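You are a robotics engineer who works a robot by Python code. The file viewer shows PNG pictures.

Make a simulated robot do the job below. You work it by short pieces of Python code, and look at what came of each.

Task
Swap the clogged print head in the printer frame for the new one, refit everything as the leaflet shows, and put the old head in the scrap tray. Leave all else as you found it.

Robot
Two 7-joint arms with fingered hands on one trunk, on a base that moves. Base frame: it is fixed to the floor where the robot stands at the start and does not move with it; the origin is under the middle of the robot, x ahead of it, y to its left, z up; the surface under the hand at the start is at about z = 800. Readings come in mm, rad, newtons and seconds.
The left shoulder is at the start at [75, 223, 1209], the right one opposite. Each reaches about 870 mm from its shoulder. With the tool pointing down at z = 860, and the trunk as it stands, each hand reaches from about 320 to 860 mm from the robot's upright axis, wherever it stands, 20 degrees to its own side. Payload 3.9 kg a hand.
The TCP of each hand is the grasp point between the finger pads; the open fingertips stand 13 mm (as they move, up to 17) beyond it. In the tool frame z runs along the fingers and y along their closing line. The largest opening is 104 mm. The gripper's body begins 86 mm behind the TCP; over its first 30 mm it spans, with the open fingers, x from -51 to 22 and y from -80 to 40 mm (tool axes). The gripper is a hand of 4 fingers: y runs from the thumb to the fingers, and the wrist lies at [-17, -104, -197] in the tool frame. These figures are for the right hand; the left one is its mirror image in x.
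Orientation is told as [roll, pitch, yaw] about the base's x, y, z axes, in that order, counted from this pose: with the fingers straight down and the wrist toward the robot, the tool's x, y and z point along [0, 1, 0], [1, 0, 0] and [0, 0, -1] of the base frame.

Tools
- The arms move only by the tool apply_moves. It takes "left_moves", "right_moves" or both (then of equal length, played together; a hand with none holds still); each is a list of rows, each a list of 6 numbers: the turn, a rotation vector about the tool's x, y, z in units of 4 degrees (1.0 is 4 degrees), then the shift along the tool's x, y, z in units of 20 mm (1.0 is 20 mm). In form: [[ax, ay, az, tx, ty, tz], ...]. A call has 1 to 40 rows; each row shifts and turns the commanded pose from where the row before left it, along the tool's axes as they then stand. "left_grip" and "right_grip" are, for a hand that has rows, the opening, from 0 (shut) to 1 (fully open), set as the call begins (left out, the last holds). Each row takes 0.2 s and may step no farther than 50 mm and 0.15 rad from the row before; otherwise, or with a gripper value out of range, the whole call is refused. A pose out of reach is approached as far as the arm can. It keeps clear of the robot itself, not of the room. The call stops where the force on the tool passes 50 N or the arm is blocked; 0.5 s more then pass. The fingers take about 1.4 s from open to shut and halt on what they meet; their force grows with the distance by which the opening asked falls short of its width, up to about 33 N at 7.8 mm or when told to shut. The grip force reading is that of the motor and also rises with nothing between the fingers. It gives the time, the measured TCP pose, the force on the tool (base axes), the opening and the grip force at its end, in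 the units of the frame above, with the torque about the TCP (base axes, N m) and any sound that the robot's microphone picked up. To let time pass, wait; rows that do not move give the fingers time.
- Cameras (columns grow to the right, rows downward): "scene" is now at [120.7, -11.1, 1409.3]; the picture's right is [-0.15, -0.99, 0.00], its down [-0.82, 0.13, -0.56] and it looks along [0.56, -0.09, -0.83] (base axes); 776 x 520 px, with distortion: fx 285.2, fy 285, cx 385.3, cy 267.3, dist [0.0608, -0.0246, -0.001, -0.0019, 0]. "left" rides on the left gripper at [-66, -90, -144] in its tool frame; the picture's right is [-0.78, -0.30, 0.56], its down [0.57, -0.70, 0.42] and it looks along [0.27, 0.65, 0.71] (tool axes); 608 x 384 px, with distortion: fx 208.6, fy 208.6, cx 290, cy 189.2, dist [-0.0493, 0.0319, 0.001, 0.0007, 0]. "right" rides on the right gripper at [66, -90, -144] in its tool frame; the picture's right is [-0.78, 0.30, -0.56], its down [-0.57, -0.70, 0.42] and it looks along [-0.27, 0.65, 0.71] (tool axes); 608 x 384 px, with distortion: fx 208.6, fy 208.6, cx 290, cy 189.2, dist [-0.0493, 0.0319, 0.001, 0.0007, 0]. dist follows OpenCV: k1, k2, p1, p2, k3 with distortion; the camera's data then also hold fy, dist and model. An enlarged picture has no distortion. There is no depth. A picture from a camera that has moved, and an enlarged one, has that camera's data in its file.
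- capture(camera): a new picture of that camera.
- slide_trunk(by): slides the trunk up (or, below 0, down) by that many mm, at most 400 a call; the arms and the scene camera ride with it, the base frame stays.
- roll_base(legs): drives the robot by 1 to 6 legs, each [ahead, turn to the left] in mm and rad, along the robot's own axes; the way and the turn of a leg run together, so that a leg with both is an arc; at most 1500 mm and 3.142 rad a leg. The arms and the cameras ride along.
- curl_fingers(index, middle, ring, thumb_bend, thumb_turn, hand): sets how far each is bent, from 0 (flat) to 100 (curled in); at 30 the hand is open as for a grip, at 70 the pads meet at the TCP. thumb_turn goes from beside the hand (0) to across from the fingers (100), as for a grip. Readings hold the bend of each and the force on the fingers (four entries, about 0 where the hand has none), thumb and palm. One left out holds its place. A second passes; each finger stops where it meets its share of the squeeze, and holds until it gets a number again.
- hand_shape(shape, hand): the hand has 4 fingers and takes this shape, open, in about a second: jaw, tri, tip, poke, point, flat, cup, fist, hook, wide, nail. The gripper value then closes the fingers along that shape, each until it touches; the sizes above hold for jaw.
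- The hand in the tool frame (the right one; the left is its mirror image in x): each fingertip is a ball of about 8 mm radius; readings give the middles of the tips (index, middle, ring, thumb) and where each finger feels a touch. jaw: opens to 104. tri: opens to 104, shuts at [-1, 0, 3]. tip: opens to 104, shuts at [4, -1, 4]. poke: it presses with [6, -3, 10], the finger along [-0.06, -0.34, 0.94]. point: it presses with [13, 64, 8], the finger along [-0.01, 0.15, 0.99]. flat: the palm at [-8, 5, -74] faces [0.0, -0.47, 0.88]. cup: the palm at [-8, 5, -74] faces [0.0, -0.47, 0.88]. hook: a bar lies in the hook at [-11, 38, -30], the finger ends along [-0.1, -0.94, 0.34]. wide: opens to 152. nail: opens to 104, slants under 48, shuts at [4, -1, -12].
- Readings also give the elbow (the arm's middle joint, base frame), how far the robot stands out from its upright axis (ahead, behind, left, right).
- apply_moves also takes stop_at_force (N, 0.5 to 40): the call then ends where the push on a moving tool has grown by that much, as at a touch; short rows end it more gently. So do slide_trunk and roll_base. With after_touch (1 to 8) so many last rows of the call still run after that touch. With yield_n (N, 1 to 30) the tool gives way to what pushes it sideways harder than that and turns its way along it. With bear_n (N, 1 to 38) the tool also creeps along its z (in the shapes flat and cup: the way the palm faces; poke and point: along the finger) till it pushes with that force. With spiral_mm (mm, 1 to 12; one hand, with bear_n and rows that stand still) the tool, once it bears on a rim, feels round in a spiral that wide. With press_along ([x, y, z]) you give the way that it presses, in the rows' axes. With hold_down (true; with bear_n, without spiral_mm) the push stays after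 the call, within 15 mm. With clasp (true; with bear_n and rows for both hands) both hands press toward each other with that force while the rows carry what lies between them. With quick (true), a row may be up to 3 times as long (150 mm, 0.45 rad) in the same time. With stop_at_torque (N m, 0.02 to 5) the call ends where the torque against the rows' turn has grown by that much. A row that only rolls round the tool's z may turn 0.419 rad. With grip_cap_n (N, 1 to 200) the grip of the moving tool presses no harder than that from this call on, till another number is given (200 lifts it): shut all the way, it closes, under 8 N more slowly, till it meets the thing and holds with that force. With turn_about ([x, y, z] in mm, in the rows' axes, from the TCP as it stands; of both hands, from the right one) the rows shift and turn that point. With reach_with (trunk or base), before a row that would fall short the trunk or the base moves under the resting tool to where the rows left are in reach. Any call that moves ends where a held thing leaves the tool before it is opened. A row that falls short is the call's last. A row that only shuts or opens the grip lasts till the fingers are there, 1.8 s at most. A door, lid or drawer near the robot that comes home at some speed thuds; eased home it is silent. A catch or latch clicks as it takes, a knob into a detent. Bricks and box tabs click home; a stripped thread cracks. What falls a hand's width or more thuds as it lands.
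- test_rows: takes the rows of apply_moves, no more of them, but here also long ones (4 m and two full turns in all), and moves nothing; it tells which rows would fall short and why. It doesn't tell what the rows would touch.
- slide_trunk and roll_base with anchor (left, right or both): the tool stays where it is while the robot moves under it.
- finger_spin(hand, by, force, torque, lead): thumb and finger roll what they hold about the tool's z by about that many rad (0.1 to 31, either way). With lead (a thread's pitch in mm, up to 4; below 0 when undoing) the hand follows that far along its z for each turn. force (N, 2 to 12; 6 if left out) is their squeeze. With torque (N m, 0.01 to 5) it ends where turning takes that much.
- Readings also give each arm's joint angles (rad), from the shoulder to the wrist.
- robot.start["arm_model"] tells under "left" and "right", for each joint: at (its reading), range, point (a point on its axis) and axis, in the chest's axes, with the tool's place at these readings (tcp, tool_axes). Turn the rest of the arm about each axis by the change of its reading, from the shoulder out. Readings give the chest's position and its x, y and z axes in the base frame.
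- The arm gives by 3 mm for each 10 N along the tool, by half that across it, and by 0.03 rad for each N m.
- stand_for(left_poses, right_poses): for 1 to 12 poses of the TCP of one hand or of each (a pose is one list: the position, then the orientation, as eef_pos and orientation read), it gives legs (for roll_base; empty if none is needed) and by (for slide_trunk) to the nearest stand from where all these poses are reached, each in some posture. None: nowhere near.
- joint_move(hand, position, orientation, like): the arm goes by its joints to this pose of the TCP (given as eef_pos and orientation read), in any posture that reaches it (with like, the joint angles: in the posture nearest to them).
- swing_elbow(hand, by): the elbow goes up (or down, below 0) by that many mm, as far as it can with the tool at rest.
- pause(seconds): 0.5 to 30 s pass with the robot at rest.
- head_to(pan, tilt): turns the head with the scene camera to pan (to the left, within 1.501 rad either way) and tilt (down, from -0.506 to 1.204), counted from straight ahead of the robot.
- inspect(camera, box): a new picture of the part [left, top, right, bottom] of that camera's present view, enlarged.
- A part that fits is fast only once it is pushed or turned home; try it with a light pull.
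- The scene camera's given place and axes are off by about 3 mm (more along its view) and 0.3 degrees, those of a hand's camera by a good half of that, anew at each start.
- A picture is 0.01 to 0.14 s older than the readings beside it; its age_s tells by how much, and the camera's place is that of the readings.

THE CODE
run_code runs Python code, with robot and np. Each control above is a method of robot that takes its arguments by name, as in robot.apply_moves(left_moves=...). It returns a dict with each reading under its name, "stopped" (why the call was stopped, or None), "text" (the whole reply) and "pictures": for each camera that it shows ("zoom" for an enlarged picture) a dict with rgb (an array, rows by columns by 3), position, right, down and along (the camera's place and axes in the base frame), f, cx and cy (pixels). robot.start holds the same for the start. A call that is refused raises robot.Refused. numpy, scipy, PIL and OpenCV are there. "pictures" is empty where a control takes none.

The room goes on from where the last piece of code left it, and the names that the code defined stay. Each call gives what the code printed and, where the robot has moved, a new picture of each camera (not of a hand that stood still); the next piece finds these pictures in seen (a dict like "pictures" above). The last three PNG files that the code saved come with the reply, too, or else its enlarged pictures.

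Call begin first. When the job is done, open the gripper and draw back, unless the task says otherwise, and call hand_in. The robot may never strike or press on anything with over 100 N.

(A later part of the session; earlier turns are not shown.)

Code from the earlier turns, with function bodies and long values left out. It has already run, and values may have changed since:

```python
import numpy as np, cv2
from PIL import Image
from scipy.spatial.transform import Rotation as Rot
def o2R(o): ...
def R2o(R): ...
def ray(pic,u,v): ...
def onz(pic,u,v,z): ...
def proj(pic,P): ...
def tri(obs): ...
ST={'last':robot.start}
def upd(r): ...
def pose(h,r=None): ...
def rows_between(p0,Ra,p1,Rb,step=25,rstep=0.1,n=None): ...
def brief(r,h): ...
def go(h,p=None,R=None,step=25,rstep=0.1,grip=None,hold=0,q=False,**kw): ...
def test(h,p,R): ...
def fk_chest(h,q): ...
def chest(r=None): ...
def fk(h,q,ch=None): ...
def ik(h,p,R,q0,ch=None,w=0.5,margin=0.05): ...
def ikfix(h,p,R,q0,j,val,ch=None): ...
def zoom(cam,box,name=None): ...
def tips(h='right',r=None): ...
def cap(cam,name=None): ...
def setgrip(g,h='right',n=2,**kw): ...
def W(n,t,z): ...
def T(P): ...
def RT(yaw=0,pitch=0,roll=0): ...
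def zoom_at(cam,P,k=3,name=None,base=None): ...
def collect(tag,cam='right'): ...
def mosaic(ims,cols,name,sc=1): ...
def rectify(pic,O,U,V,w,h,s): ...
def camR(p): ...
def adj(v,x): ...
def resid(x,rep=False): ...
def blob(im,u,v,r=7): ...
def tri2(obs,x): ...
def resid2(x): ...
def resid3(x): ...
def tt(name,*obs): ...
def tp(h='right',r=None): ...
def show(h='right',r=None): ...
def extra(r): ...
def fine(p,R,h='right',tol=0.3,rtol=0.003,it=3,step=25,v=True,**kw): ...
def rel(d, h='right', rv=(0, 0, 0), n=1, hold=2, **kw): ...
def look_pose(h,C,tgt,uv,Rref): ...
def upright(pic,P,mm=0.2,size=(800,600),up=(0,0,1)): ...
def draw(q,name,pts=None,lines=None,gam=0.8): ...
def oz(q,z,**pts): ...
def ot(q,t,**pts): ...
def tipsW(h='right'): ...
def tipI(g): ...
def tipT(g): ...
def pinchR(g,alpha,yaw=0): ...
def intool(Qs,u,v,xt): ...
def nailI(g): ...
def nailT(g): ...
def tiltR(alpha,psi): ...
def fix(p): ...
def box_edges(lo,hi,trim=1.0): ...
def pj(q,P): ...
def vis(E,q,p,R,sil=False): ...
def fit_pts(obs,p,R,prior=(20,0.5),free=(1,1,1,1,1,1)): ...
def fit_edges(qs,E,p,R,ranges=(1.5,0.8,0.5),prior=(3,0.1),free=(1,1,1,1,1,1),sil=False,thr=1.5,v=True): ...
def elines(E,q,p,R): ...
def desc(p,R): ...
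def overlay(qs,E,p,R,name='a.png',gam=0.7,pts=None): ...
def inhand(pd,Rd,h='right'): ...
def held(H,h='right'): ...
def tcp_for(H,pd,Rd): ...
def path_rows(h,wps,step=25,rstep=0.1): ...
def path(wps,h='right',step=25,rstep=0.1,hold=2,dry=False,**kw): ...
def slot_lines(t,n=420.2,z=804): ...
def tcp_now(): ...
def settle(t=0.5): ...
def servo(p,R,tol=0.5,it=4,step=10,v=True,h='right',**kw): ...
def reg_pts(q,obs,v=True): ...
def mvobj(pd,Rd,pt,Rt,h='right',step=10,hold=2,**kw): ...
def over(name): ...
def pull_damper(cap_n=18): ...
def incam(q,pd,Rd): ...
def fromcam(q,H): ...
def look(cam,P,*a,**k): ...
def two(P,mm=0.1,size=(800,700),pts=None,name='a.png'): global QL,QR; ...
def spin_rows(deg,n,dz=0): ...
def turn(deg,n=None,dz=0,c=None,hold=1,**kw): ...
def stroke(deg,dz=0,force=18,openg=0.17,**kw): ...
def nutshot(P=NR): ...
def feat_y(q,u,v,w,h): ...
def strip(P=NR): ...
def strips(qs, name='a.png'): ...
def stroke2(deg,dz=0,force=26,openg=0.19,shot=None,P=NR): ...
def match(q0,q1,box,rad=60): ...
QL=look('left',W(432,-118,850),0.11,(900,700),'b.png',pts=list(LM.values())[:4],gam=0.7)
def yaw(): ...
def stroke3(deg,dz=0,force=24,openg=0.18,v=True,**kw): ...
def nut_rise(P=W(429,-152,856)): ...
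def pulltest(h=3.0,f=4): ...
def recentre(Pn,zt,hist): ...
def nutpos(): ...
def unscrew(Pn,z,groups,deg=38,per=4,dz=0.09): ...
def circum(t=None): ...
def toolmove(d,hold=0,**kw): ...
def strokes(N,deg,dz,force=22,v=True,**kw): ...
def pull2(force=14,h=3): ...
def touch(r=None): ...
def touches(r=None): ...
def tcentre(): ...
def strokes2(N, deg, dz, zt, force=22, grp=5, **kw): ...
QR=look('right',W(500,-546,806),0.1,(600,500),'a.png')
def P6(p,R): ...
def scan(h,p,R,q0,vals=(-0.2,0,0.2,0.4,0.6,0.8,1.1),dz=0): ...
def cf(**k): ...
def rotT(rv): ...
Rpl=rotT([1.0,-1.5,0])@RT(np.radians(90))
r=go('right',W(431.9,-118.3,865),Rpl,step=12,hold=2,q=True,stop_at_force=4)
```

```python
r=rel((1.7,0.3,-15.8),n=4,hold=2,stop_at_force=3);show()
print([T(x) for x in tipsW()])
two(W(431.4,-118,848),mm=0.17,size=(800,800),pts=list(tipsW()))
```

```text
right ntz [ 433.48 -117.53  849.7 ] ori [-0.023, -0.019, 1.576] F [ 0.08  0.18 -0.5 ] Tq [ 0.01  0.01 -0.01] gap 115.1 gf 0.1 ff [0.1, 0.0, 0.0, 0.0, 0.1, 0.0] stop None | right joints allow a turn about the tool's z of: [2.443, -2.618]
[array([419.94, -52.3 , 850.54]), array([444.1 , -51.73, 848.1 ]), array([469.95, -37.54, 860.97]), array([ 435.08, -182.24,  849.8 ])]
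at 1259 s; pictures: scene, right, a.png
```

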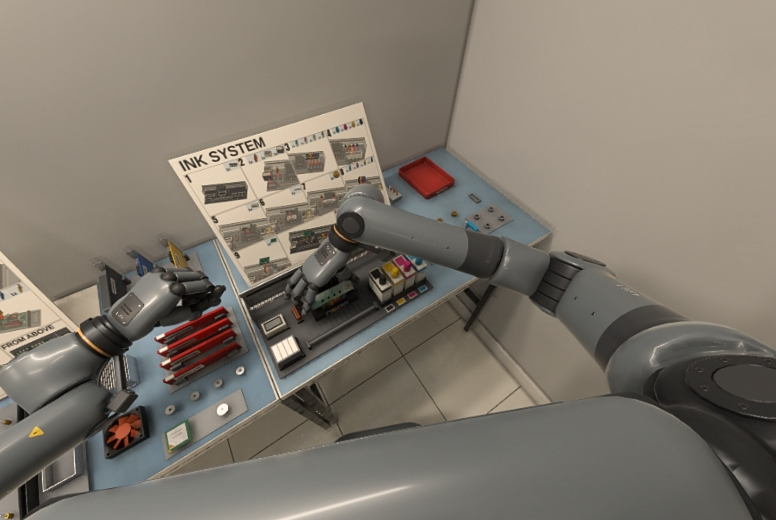

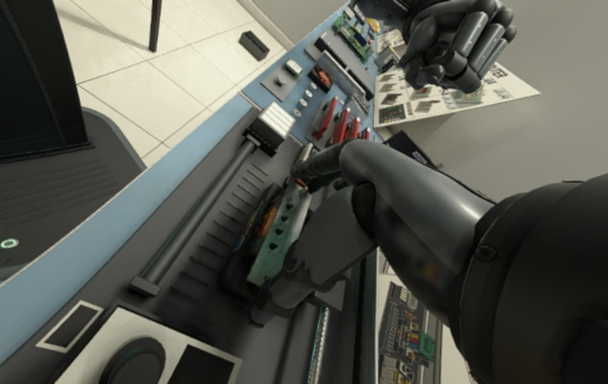

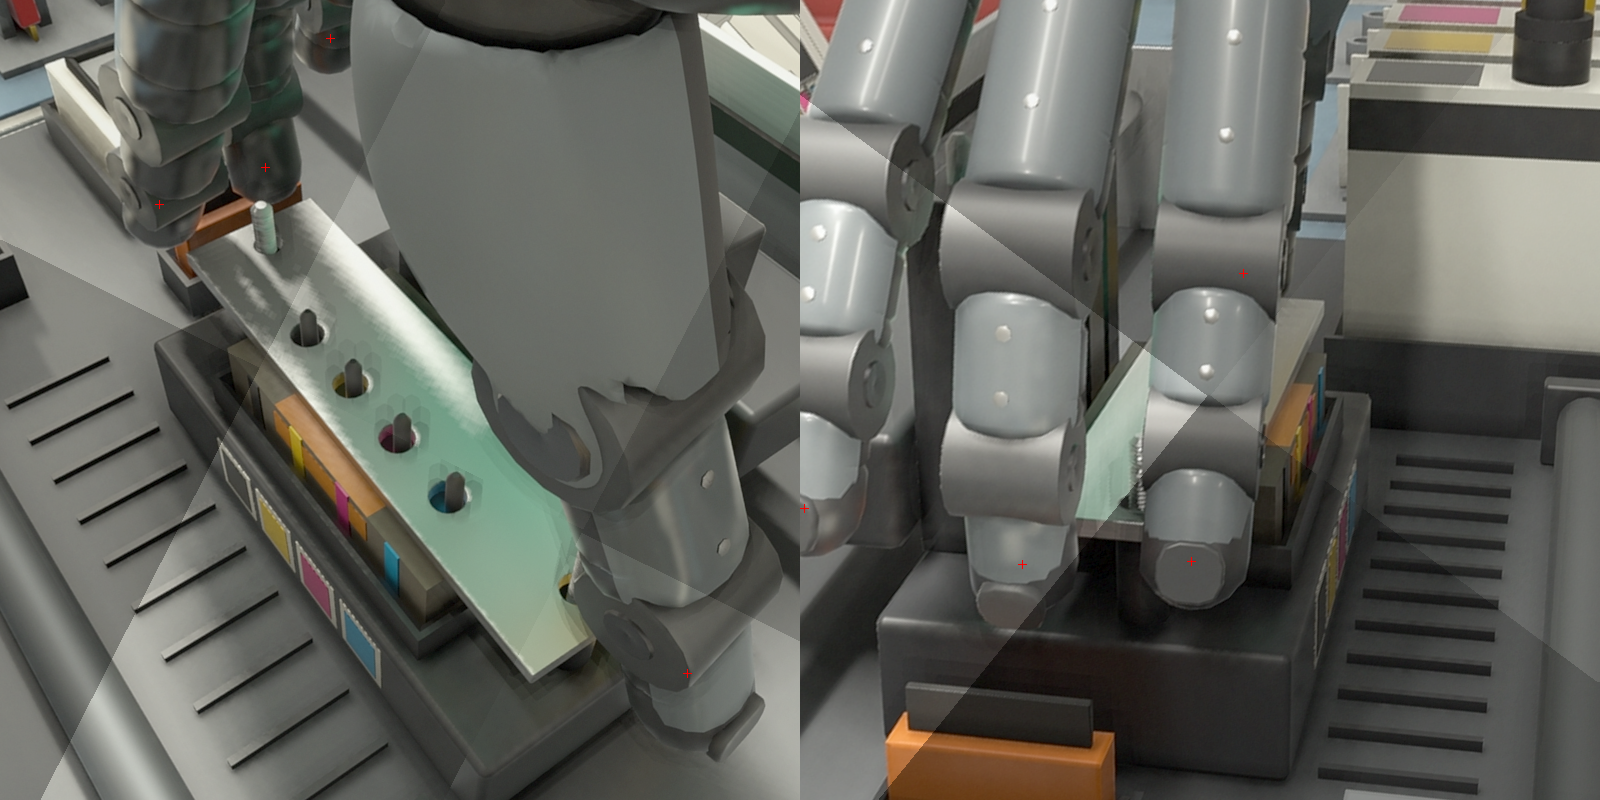

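```python
r=rel((-1.0,0,0),n=1,hold=2);show()
cf(index=29,middle=29,thumb_bend=28)
cf(index=38,middle=38,thumb_bend=38)
r=upd(robot.pause(seconds=0.7));show();print(touch(),[T(x) for x in tipsW()])
two(W(431.4,-118,848),mm=0.17,size=(800,800),pts=list(tipsW()))
```

```text
right ntz [ 431.99 -117.43  850.3 ] ori [-0.023, -0.019, 1.576] F [0.04 0.09 0.5 ] Tq [-0.01  0.01  0.01] gap 115.1 gf 0.1 ff [0.0, 0.0, 0.0, 0.1, 0.0, 0.0] stop None | right joints allow a turn about the tool's z of: [2.443, -2.618]
[30.0, 28.0, 15.0, 19.0, 98.0] gap 110.9 [[12.9, 60.9, 2.1], [-10.7, 64.4, 3.1], [-37.1, 80.0, -8.9], [-0.2, -63.9, -1.4]] ff [0.0, 0.0, 0.0, 0.1, 0.1, 0.0] gf 0.0 |  []
[34.0, 33.0, 15.0, 22.0, 98.0] gap 102.9 [[12.0, 54.9, 2.8], [-11.0, 55.3, 4.7], [-37.1, 80.0, -8.9], [0.0, -62.0, 0.0]] ff [3.1, 2.8, 0.0, 0.1, 2.4, 0.0] gf 4.4 |  ['right_touch: [[11.8, 48.8, 2.4], [-10.4, 49.1, 4.1], -, [0.0, -56.2, 0.0]]']
right ntz [ 431.3  -117.02  850.  ] ori [-0.017, -0.022, 1.579] F [-0.89  3.22 -0.3 ] Tq [ 0.02 -0.01 -0.01] gap 102.9 gf 4.4 ff [3.3, 2.8, 0.1, 0.1, 2.5, 0.0] stop None | 
['right_touch: [[12.2, 48.3, 1.8], [-11.1, 48.8, 4.8], -, [-0.4, -55.2, 0.2]]'] [array([418.39, -61.07, 848.42]), array([441.92, -61.54, 846.71]), array([467.59, -36.95, 861.29]), array([ 431.81, -179.  ,  848.64])]
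at 1262 s; pictures: scene, right, a.png
```

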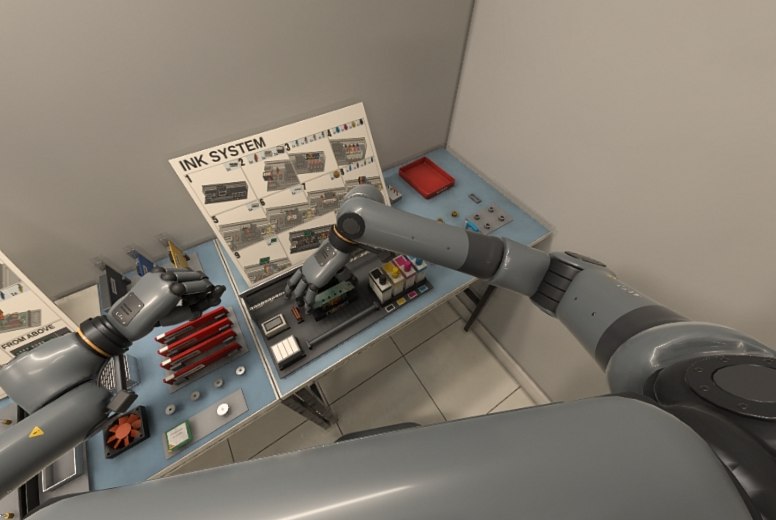

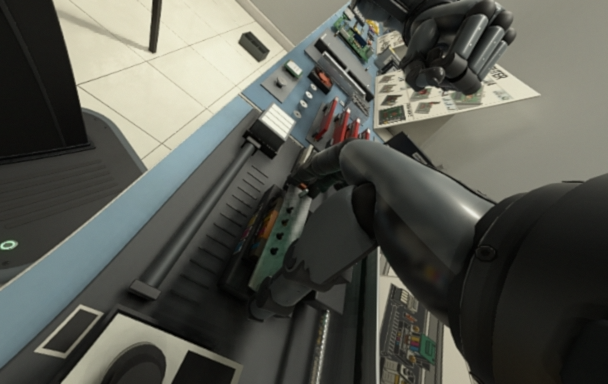

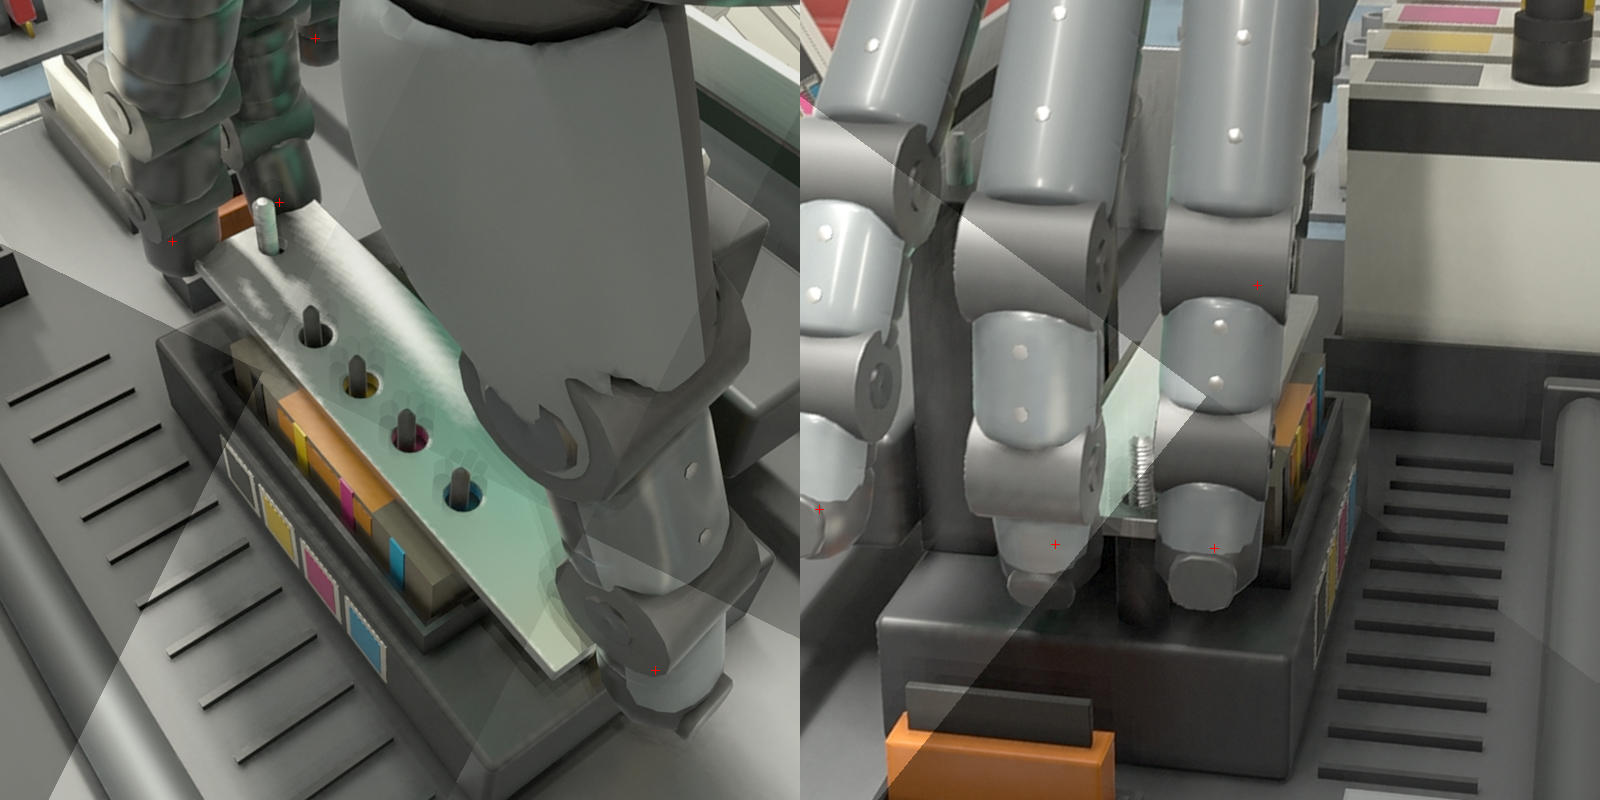

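```python
cf(thumb_bend=48)
r=upd(robot.pause(seconds=0.7));show();print(touch(),[T(x) for x in tipsW()],r['right_mean force'])
```

```text
[33.0, 33.0, 15.0, 24.0, 97.0] gap 102.2 [[12.5, 56.0, 2.6], [-10.3, 56.3, 4.9], [-37.1, 80.0, -8.9], [0.2, -61.3, 1.3]] ff [3.8, 3.0, 0.0, 0.0, 4.1, 0.0] gf 4.9 |  ['right_touch: [[11.5, 50.1, 2.2], [-10.7, 50.6, 4.8], -, [-0.4, -54.2, -0.2]]']
right ntz [ 431.51 -117.55  850.1 ] ori [-0.017, -0.02, 1.579] F [-0.5   2.62  0.6 ] Tq [ 0.03 -0.    0.01] gap 102.2 gf 5.6 ff [3.9, 3.0, 0.0, 0.1, 4.2, 0.0] stop None | 
['right_touch: [[12.6, 49.9, 1.3], [-10.5, 50.6, 4.5], -, [-0.5, -54.1, -0.2]]'] [array([418.6 , -61.6 , 848.41]), array([441.43, -61.08, 846.5 ]), array([467.8 , -37.45, 861.23]), array([ 431.83, -178.81,  847.57])] [-1.04, 2.32, 0.23]
at 1264 s; pictures: scene
```

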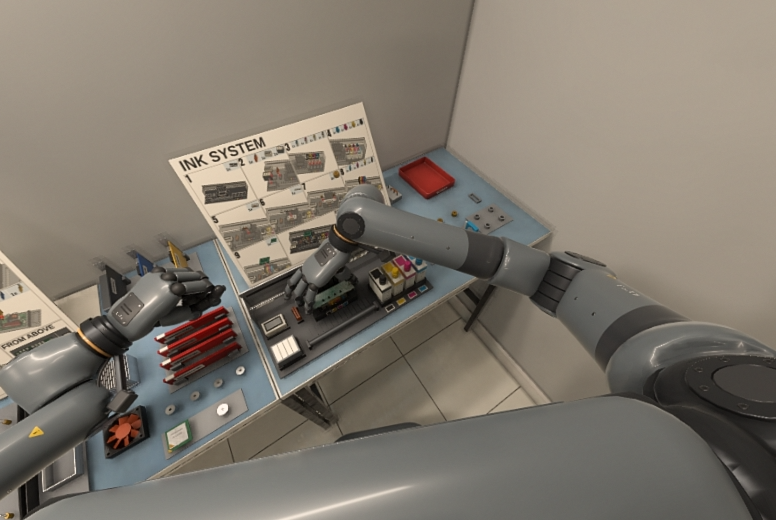

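```python
cf(index=42,middle=42,thumb_bend=62)
def mf(h='right',s=0.7):
    r=upd(robot.pause(seconds=s));return T(np.array(r[h+'_mean force']))
print(mf(),ST['last']['right_finger forces'])
for i in range(4):
    F=mf()
    print(F,tp()[0],ST['last']['right_finger forces'],ST['last']['right_fingertips'])
    if abs(F[1])<0.6: break
    rel((0,np.sign(F[1])*0.9,0),hold=1)
two(W(431.4,-118,848),mm=0.17,size=(800,800),pts=list(tipsW()))
```

```text
[33.0, 33.0, 15.0, 31.0, 97.0] gap 103.1 [[12.5, 56.0, 2.6], [-10.3, 56.3, 4.9], [-37.1, 80.0, -8.9], [0.2, -61.3, 1.3]] ff [2.2, 4.2, 0.0, 0.1, 3.8, 0.1] gf 5.1 |  ['right_touch: [[11.7, 50.2, 3.2], [-11.1, 49.7, 4.9], -, [0.0, -54.1, 1.2]]']
[0.05 2.42 0.91] [2.3, 4.3, 0.0, 0.0, 4.1, 0.0]
[-0.7   2.73  0.8 ] [ 431.6  -117.59  850.5 ] [2.4, 4.4, 0.1, 0.1, 4.1, 0.0] [[12.5, 56.0, 2.6], [-10.3, 56.3, 4.9], [-37.1, 80.0, -8.9], [0.2, -61.3, 1.3]]
[-0.19  2.72  0.79] [ 431.6  -117.59  850.5 ] [2.4, 4.4, 0.0, 0.0, 4.1, 0.0] [[12.5, 56.0, 2.6], [-10.3, 56.3, 4.9], [-37.1, 80.0, -8.9], [0.2, -61.3, 1.3]]
[-0.15  1.2   0.96] [ 431.66 -116.96  850.5 ] [1.9, 3.7, 0.0, 0.0, 4.5, 0.0] [[12.5, 56.0, 2.6], [-11.0, 55.5, 5.1], [-37.1, 80.0, -8.9], [-0.1, -62.3, 0.7]]
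[-0.22  0.47  0.45] [ 431.64 -116.73  850.6 ] [1.6, 3.6, 0.0, 0.0, 4.7, 0.0] [[12.5, 56.0, 2.6], [-11.0, 55.5, 5.1], [-37.1, 80.0, -8.9], [-0.1, -62.3, 0.7]]
at 1270 s; pictures: scene, a.png
```

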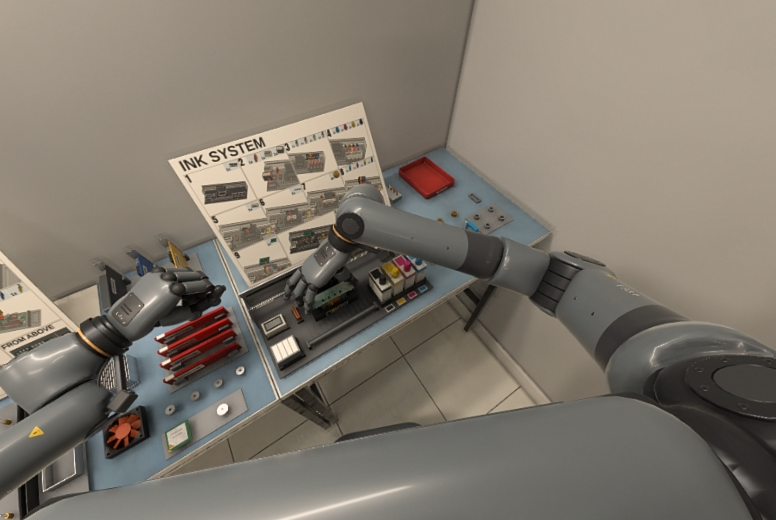

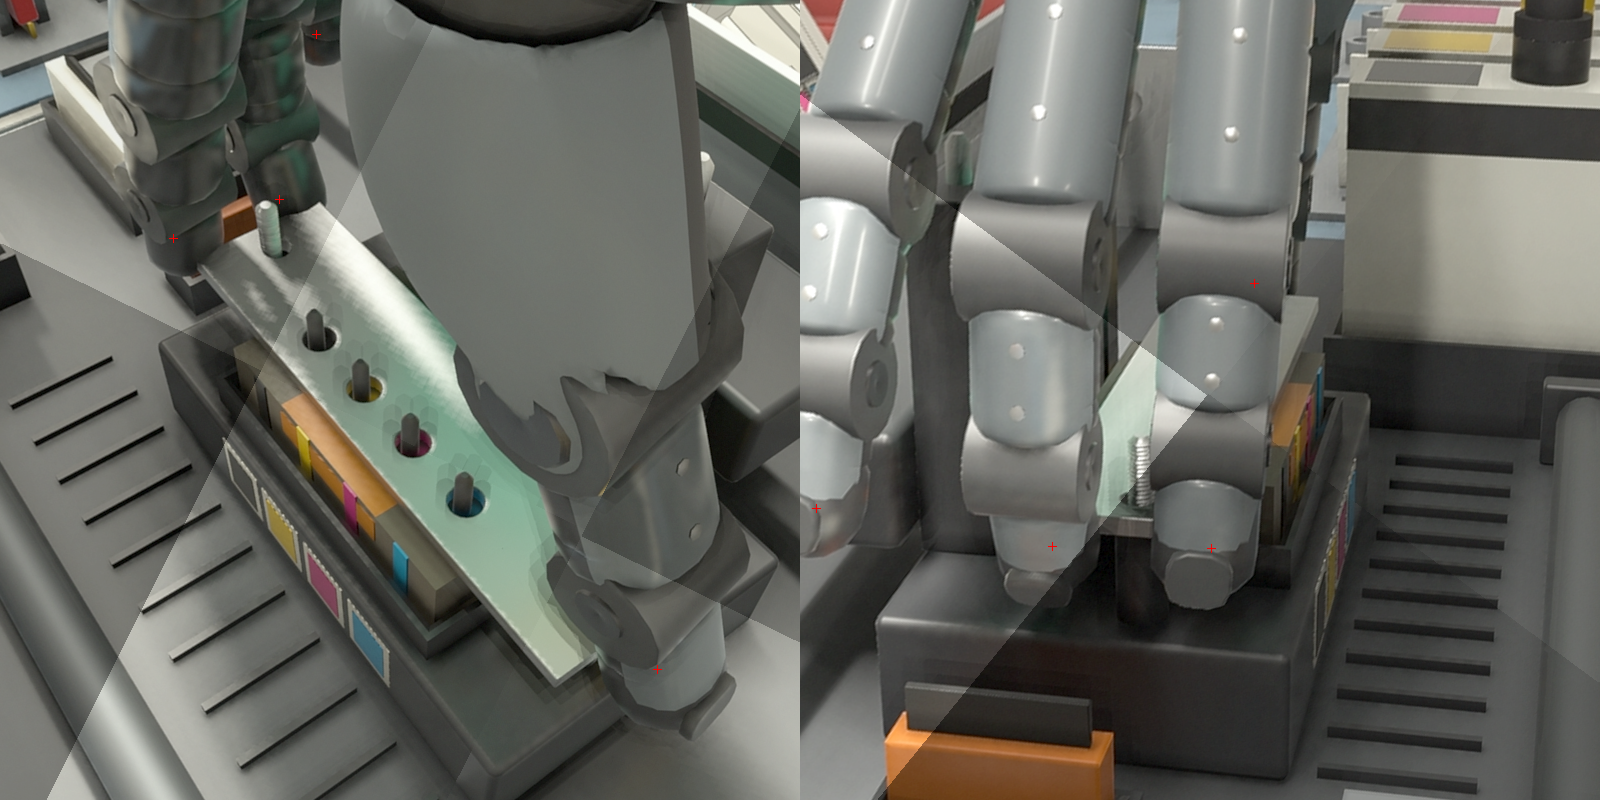

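```python
P_plate=pose('right');QRpl,QLpl=QR,QL
rel((0,0.4,0),hold=1)
for i in range(6):
    r=rel((0,0,3),n=2,hold=1,stop_at_force=3)
    print(tp()[0],T(np.array(r['right_force'])),r['right_finger forces'],r['stopped'],touches())
    if r['stopped']: break
two(W(431.4,-118,858),mm=0.17,size=(800,800),pts=list(tipsW()))
```

```text
[ 432.34 -114.63  852.9 ] [-0.14  0.17 -0.2 ] [1.4, 3.4, 0.0, 0.0, 4.4, 0.0] None [[11.6, 49.1, 3.0], [-11.6, 48.9, 4.5], None, [-0.1, -55.5, 0.3]]
[ 431.97 -115.24  855.5 ] [-0.43 -0.25 -1.  ] [1.4, 3.4, 0.0, 0.0, 4.4, 0.0] None [[12.3, 48.3, 3.7], [-10.7, 48.7, 4.9], None, [0.9, -54.4, 0.4]]
[ 432.87 -115.41  859.2 ] [-0.5   0.11 -0.9 ] [1.3, 3.4, 0.0, 0.0, 4.6, 0.1] None [[12.6, 48.9, 4.1], [-10.7, 49.3, 4.7], None, [-0.2, -54.8, 0.9]]
[ 431.63 -114.76  862.2 ] [ 0.43  0.25 -0.8 ] [1.2, 3.4, 0.0, 0.0, 4.6, 0.1] None [[11.7, 48.8, 3.8], [-11.0, 49.0, 5.4], None, [-0.2, -54.5, 1.7]]
[ 431.93 -115.33  864.1 ] [-0.17  0.62 -1.3 ] [1.4, 3.3, 0.0, 0.0, 4.5, 0.0] None [[11.8, 49.1, 4.6], [-11.0, 48.9, 5.0], None, [0.6, -55.4, 2.1]]
[ 431.66 -115.43  867.7 ] [-0.03 -0.31 -0.9 ] [1.5, 3.3, 0.0, 0.0, 4.5, 0.1] None [[11.4, 48.4, 4.9], [-11.8, 49.4, 4.9], None, [-0.2, -54.8, 2.2]]
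at 1275 s; pictures: scene, right, a.png
```

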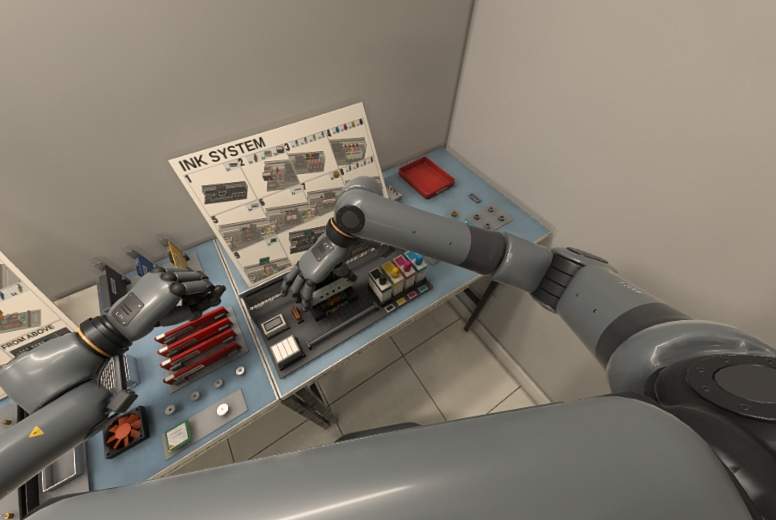

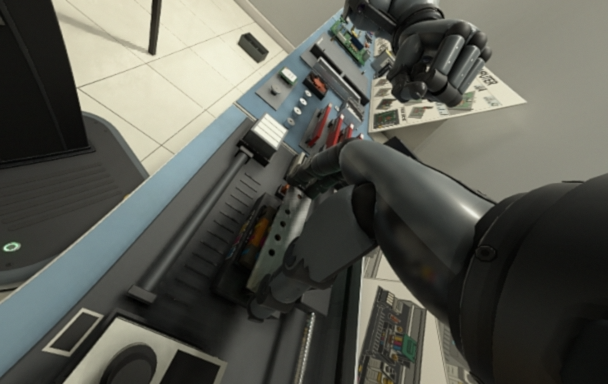

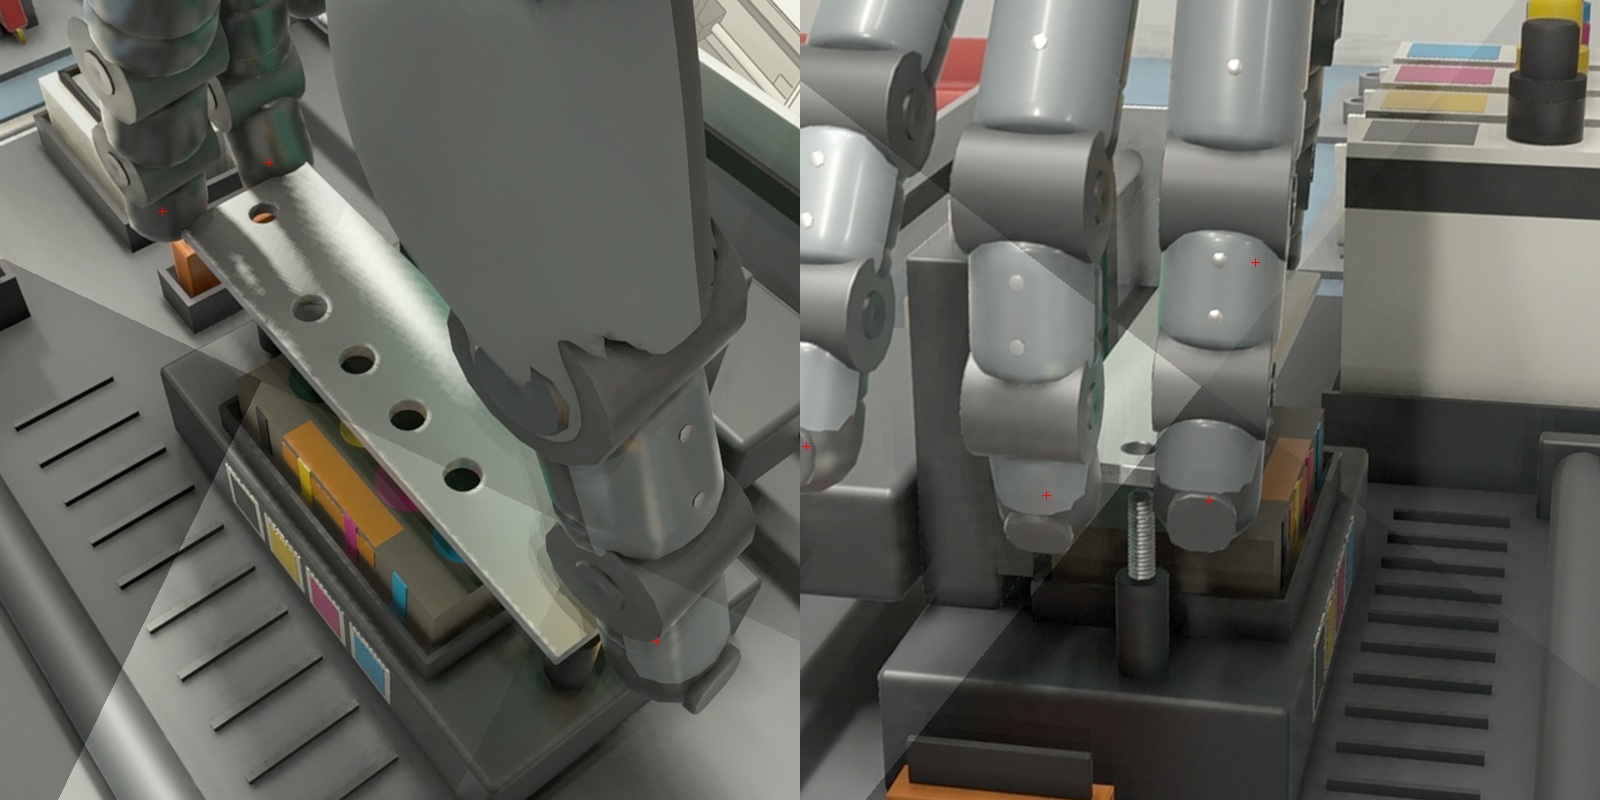

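```python
for i in range(4):
    r=upd(robot.pause(seconds=0.5));print(r['time_s'],r['right_mean force'],r['right_finger forces'],touches(),r['right_fingertips'])
q0=QR
two(W(431.4,-118,858),mm=0.17,size=(800,800),pts=list(tipsW()))
```

```text
1275.7 [0.18, -0.14, -0.6] [1.4, 3.3, 0.1, 0.0, 4.6, 0.0] [[11.9, 49.3, 3.2], [-11.3, 48.8, 5.5], None, [-0.3, -55.0, 2.9]] [[12.5, 55.2, 3.8], [-11.0, 55.5, 5.1], [-37.1, 80.0, -8.9], [0.1, -62.0, 1.1]]
1276.2 [-0.17, -0.15, -0.65] [1.4, 3.4, 0.0, 0.0, 4.5, 0.0] [[11.9, 48.1, 4.7], [-11.2, 48.8, 4.6], None, [0.2, -54.6, 2.1]] [[12.5, 55.2, 3.8], [-11.0, 55.5, 5.1], [-37.1, 80.0, -8.9], [0.1, -62.0, 1.1]]
1276.7 [-0.15, -0.14, -0.28] [1.4, 3.5, 0.0, 0.1, 4.5, 0.1] [[11.8, 49.3, 3.9], [-11.5, 48.8, 5.2], None, [0.3, -54.9, 2.5]] [[12.5, 55.2, 3.8], [-11.0, 55.5, 5.1], [-37.1, 80.0, -8.9], [0.1, -62.0, 1.1]]
1277.2 [0.01, 0.06, -0.49] [1.4, 3.5, 0.0, 0.1, 4.5, 0.1] [[11.6, 48.9, 4.6], [-11.5, 48.7, 4.6], None, [0.6, -55.0, 2.4]] [[12.5, 55.2, 3.8], [-11.0, 55.5, 5.1], [-37.1, 80.0, -8.9], [0.1, -62.0, 1.1]]
at 1277 s; pictures: scene, a.png
```

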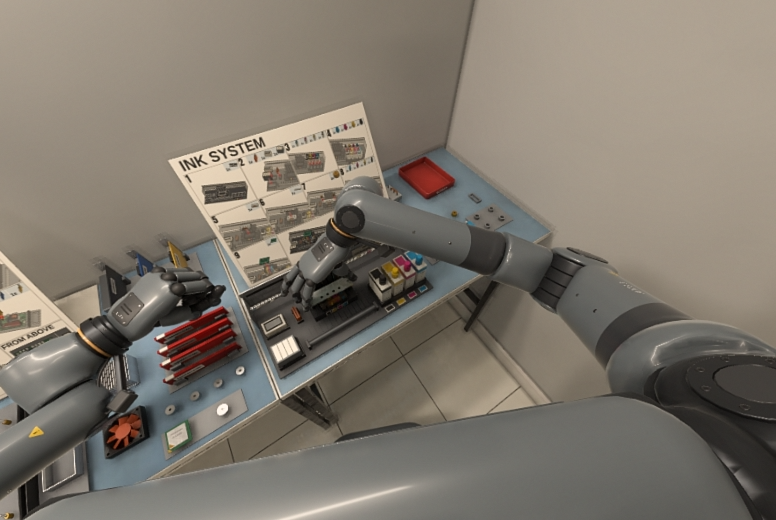

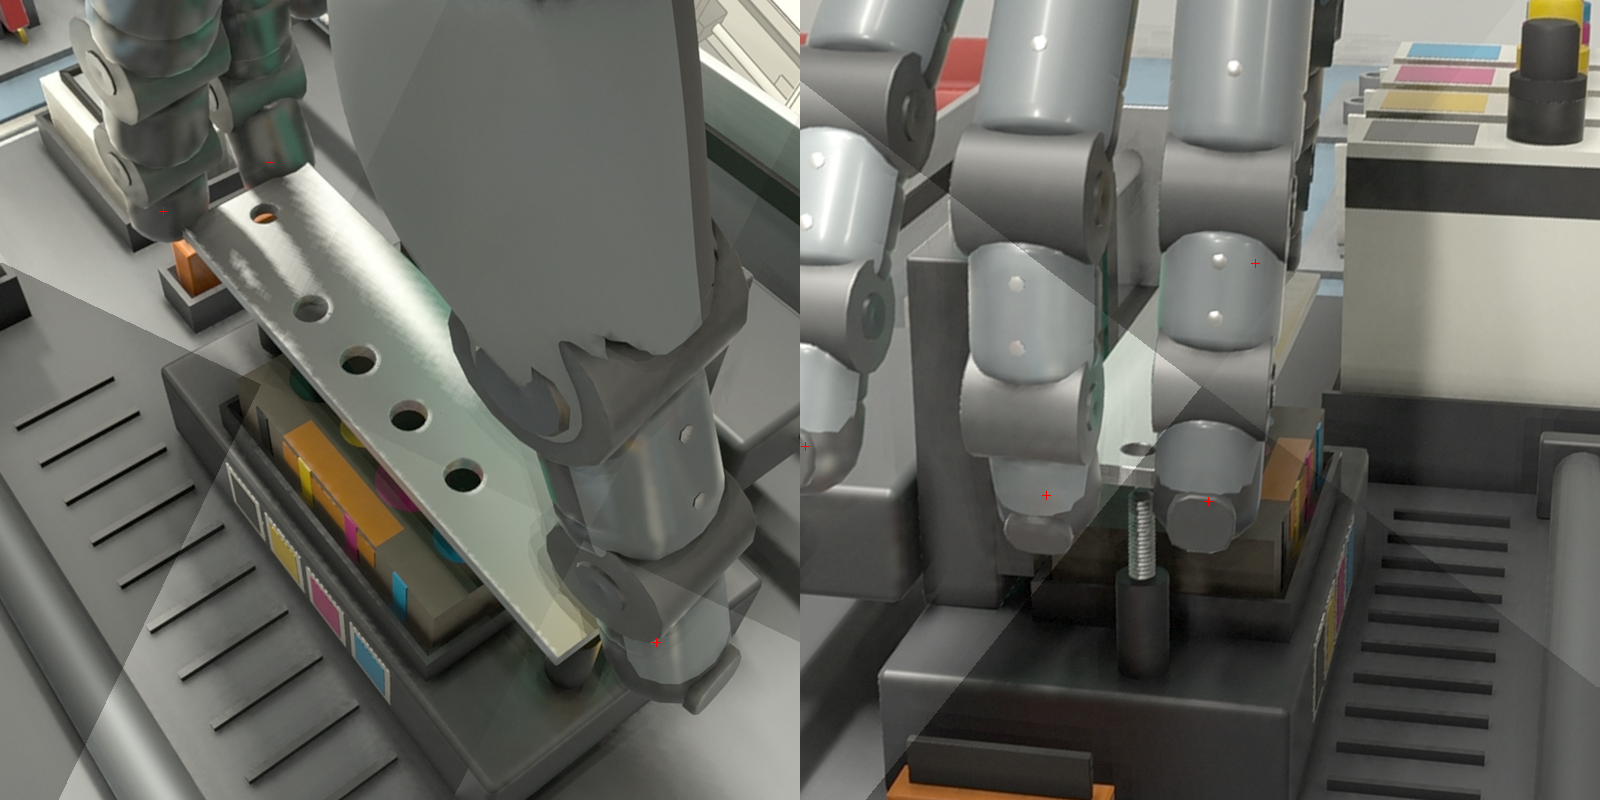

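```python
p,R=pose('right')
Dpl=RT(np.radians(90)).T@R   # tool relative to a level hand
def RP(deg): return RT(np.radians(deg))@Dpl
r=path([(p+[0,0,90],R)],step=10,hold=0);print(touches())
r=path([(W(440,-250,960),RP(45)),(W(420,-420,960),RP(0))],step=14,rstep=0.07,hold=1);print(touches(),r['right_joint angles'],r['right_elbow'])
path([(W(352,-524,900),RP(-90)),(W(352,-524,815),RP(-90))],dry=True)
```

```text
right ntz [ 431.64 -114.99  959.1 ] ori [-0.021, -0.017, 1.578] F [ 0.67  0.04 -0.7 ] Tq [-0.    0.02  0.02] gap 102.6 gf 4.9 ff [1.4, 3.4, 0.0, 0.0, 4.5, 0.1] stop None | right joints allow a turn about the tool's z of: [2.094, -2.618]
[[12.4, 49.1, 3.4], [-10.9, 49.3, 5.9], None, [0.0, -55.9, 2.4]]
right ntz [ 417.89 -418.57  959.1 ] ori [-0.019, -0.024, 0.001] F [-0.01  0.22 -1.3 ] Tq [0. 0. 0.] gap 102.6 gf 4.4 ff [1.2, 3.3, 0.0, 0.0, 4.4, 0.0] stop None | right joints allow a turn about the tool's z of: [1.222, -3.491]
[[12.1, 48.2, 3.9], [-11.4, 49.1, 5.1], None, [-0.2, -54.8, 2.2]] [0.316, 1.04, -0.393, 2.185, 0.84, -1.204, 0.44] [172.2, -460.2, 1067.0]
every row is in reach
right fingertips at the last pose, as now bent (base frame): [[566.0, -387.0, 812.0], [545.0, -396.0, 812.0], [531.0, -429.0, 827.0], [508.0, -285.0, 813.0]]
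at 1286 s; pictures: scene, right
```

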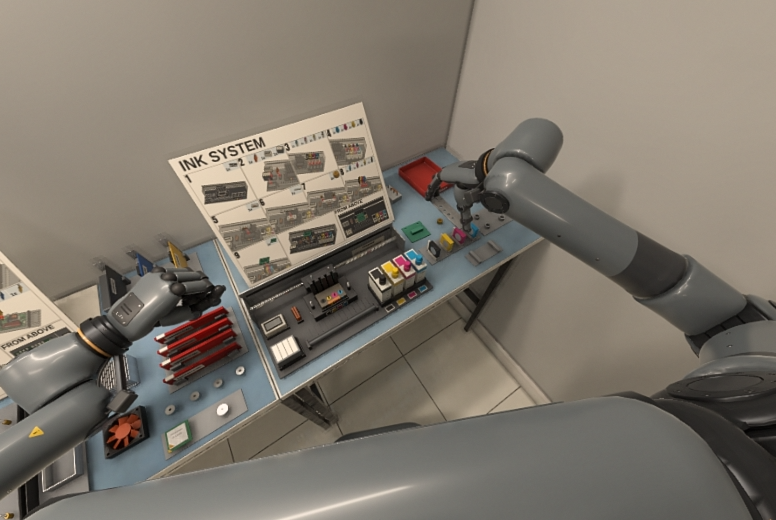

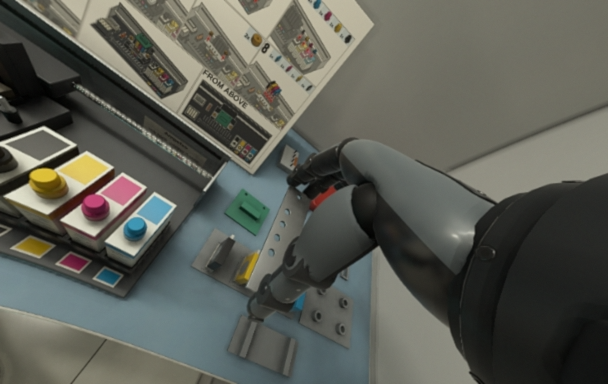

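```python
r=path([(W(375,-490,930),RP(-50)),(W(352,-524,880),RP(-90))],step=12,rstep=0.06,hold=1);print(touches(),r['right_joint angles'],T(np.array(r['right_elbow'])))
r=path([(W(352,-524,840),RP(-90))],step=10,hold=2);print(touches())
QR=look('right',W(352,-524,815),0.22,(900,800));QS=look('scene',W(352,-524,815),0.3,(700,800))
rail=[[W(332,t,811),W(372,t,811)] for t in(-490.6,-557.2)]
Image.fromarray(np.hstack([draw(QR,'a.png',lines=rail),draw(QS,'a.png',lines=rail)])).save('a.png')
```

```text
right ntz [ 353.2 -525.   879.6] ori [-0.021, -0.024, -1.564] F [-0.73 -0.67 -0.2 ] Tq [-0.02  0.04  0.01] gap 102.5 gf 4.3 ff [1.2, 3.3, 0.0, 0.1, 4.4, 0.0] stop None | right joints allow a turn about the tool's z of: [0.175, -4.887]
[[11.9, 48.4, 4.0], [-11.2, 49.9, 4.7], None, [-0.3, -55.4, 2.1]] [0.279, 0.74, -0.489, 1.92, 0.122, -1.885, 1.662] [  -1.59 -438.18  997.3 ]
right ntz [ 351.64 -522.58  839.5 ] ori [-0.021, -0.017, -1.568] F [ 0.26  0.1  -0.5 ] Tq [-0.05 -0.02 -0.02] gap 102.5 gf 4.3 ff [1.3, 3.3, 0.0, 0.0, 4.4, 0.1] stop None | right joints allow a turn about the tool's z of: [0.349, -4.712]
[[12.1, 49.0, 3.5], [-10.9, 49.0, 5.0], None, [-0.4, -54.6, 2.5]]
at 1293 s; pictures: scene, right, a.png
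```

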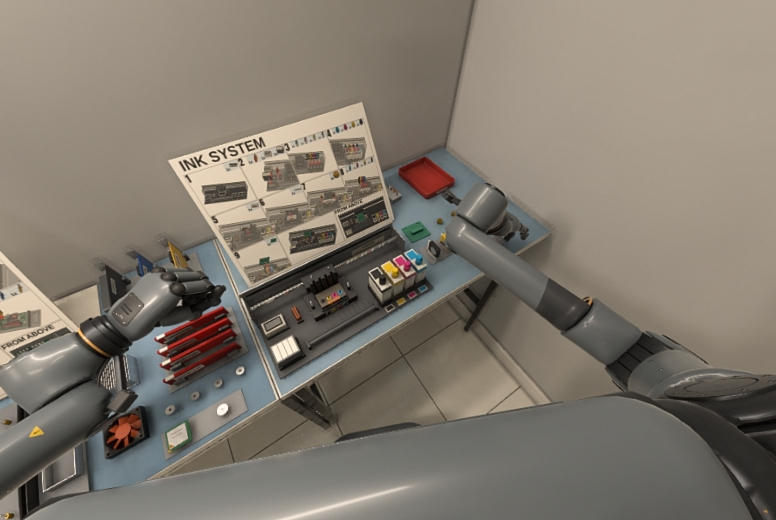

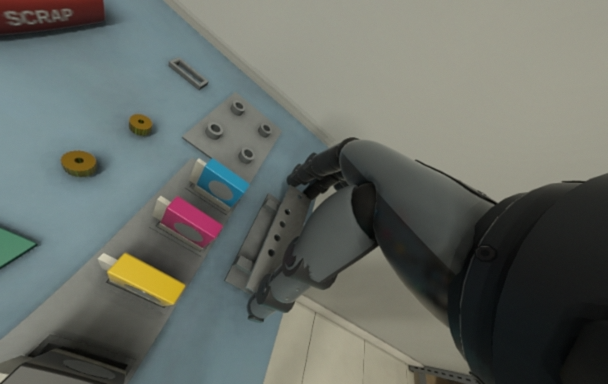

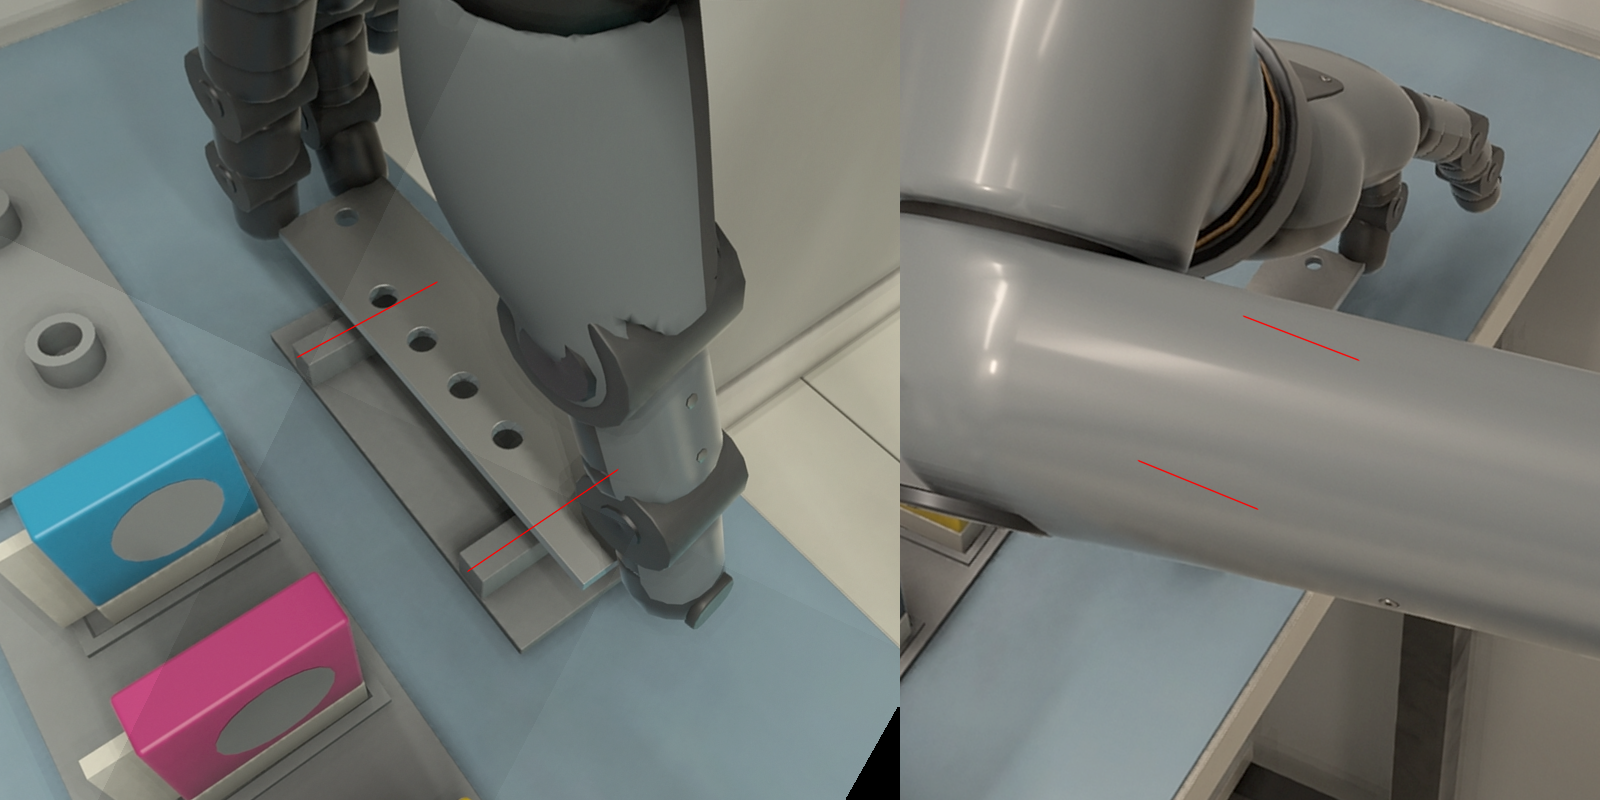

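```python
r=rel((0.3,-3.5,-18),n=3,hold=1,stop_at_force=2);show()
for i in range(8):
    r=rel((0,0,-1.0),n=1,hold=2,stop_at_force=2)
    F=T(np.array(r['right_mean force'])) if 'right_mean force' in r else T(np.array(r['right_force']))
    print(tp()[0],F,r['stopped'],touches())
    if r['stopped'] or F[2]>0.5: break
QR=look('right',W(352,-524,815),0.18,(900,800),name='a.png')
```

```text
right ntz [ 351.34 -527.03  821.9 ] ori [-0.021, -0.017, -1.566] F [-0.65 -0.48 -1.2 ] Tq [-0.02  0.02 -0.01] gap 102.5 gf 4.4 ff [1.3, 3.3, 0.0, 0.1, 4.2, 0.1] stop None | right joints allow a turn about the tool's z of: [2.269, -4.712]
[ 351.56 -527.02  821.6 ] [ 0.17  0.52 -0.48] None [[11.8, 48.9, 3.6], [-10.9, 48.6, 4.9], None, [-0.2, -54.8, 2.3]]
[ 351.9  -527.49  820.5 ] [-0.35 -0.23 -0.5 ] None [[12.2, 49.5, 4.3], [-11.0, 48.5, 5.8], None, [0.6, -54.8, 1.8]]
[ 350.55 -527.34  818.5 ] [ 0.28 -0.07 -0.67] None [[11.9, 48.9, 4.2], [-10.9, 48.1, 5.2], None, [0.1, -54.3, 2.8]]
[ 350.73 -527.42  818.3 ] [-0.23  0.13 -0.15] None [[12.4, 49.1, 3.9], [-10.8, 49.0, 4.9], None, [0.1, -55.3, 1.9]]
[ 352.46 -526.97  818.4 ] [-0.38  0.1   0.66] None [[12.7, 49.3, 3.1], [-11.0, 48.9, 4.8], None, [0.0, -55.0, 1.9]]
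at 1298 s; pictures: scene, right, a.png
```

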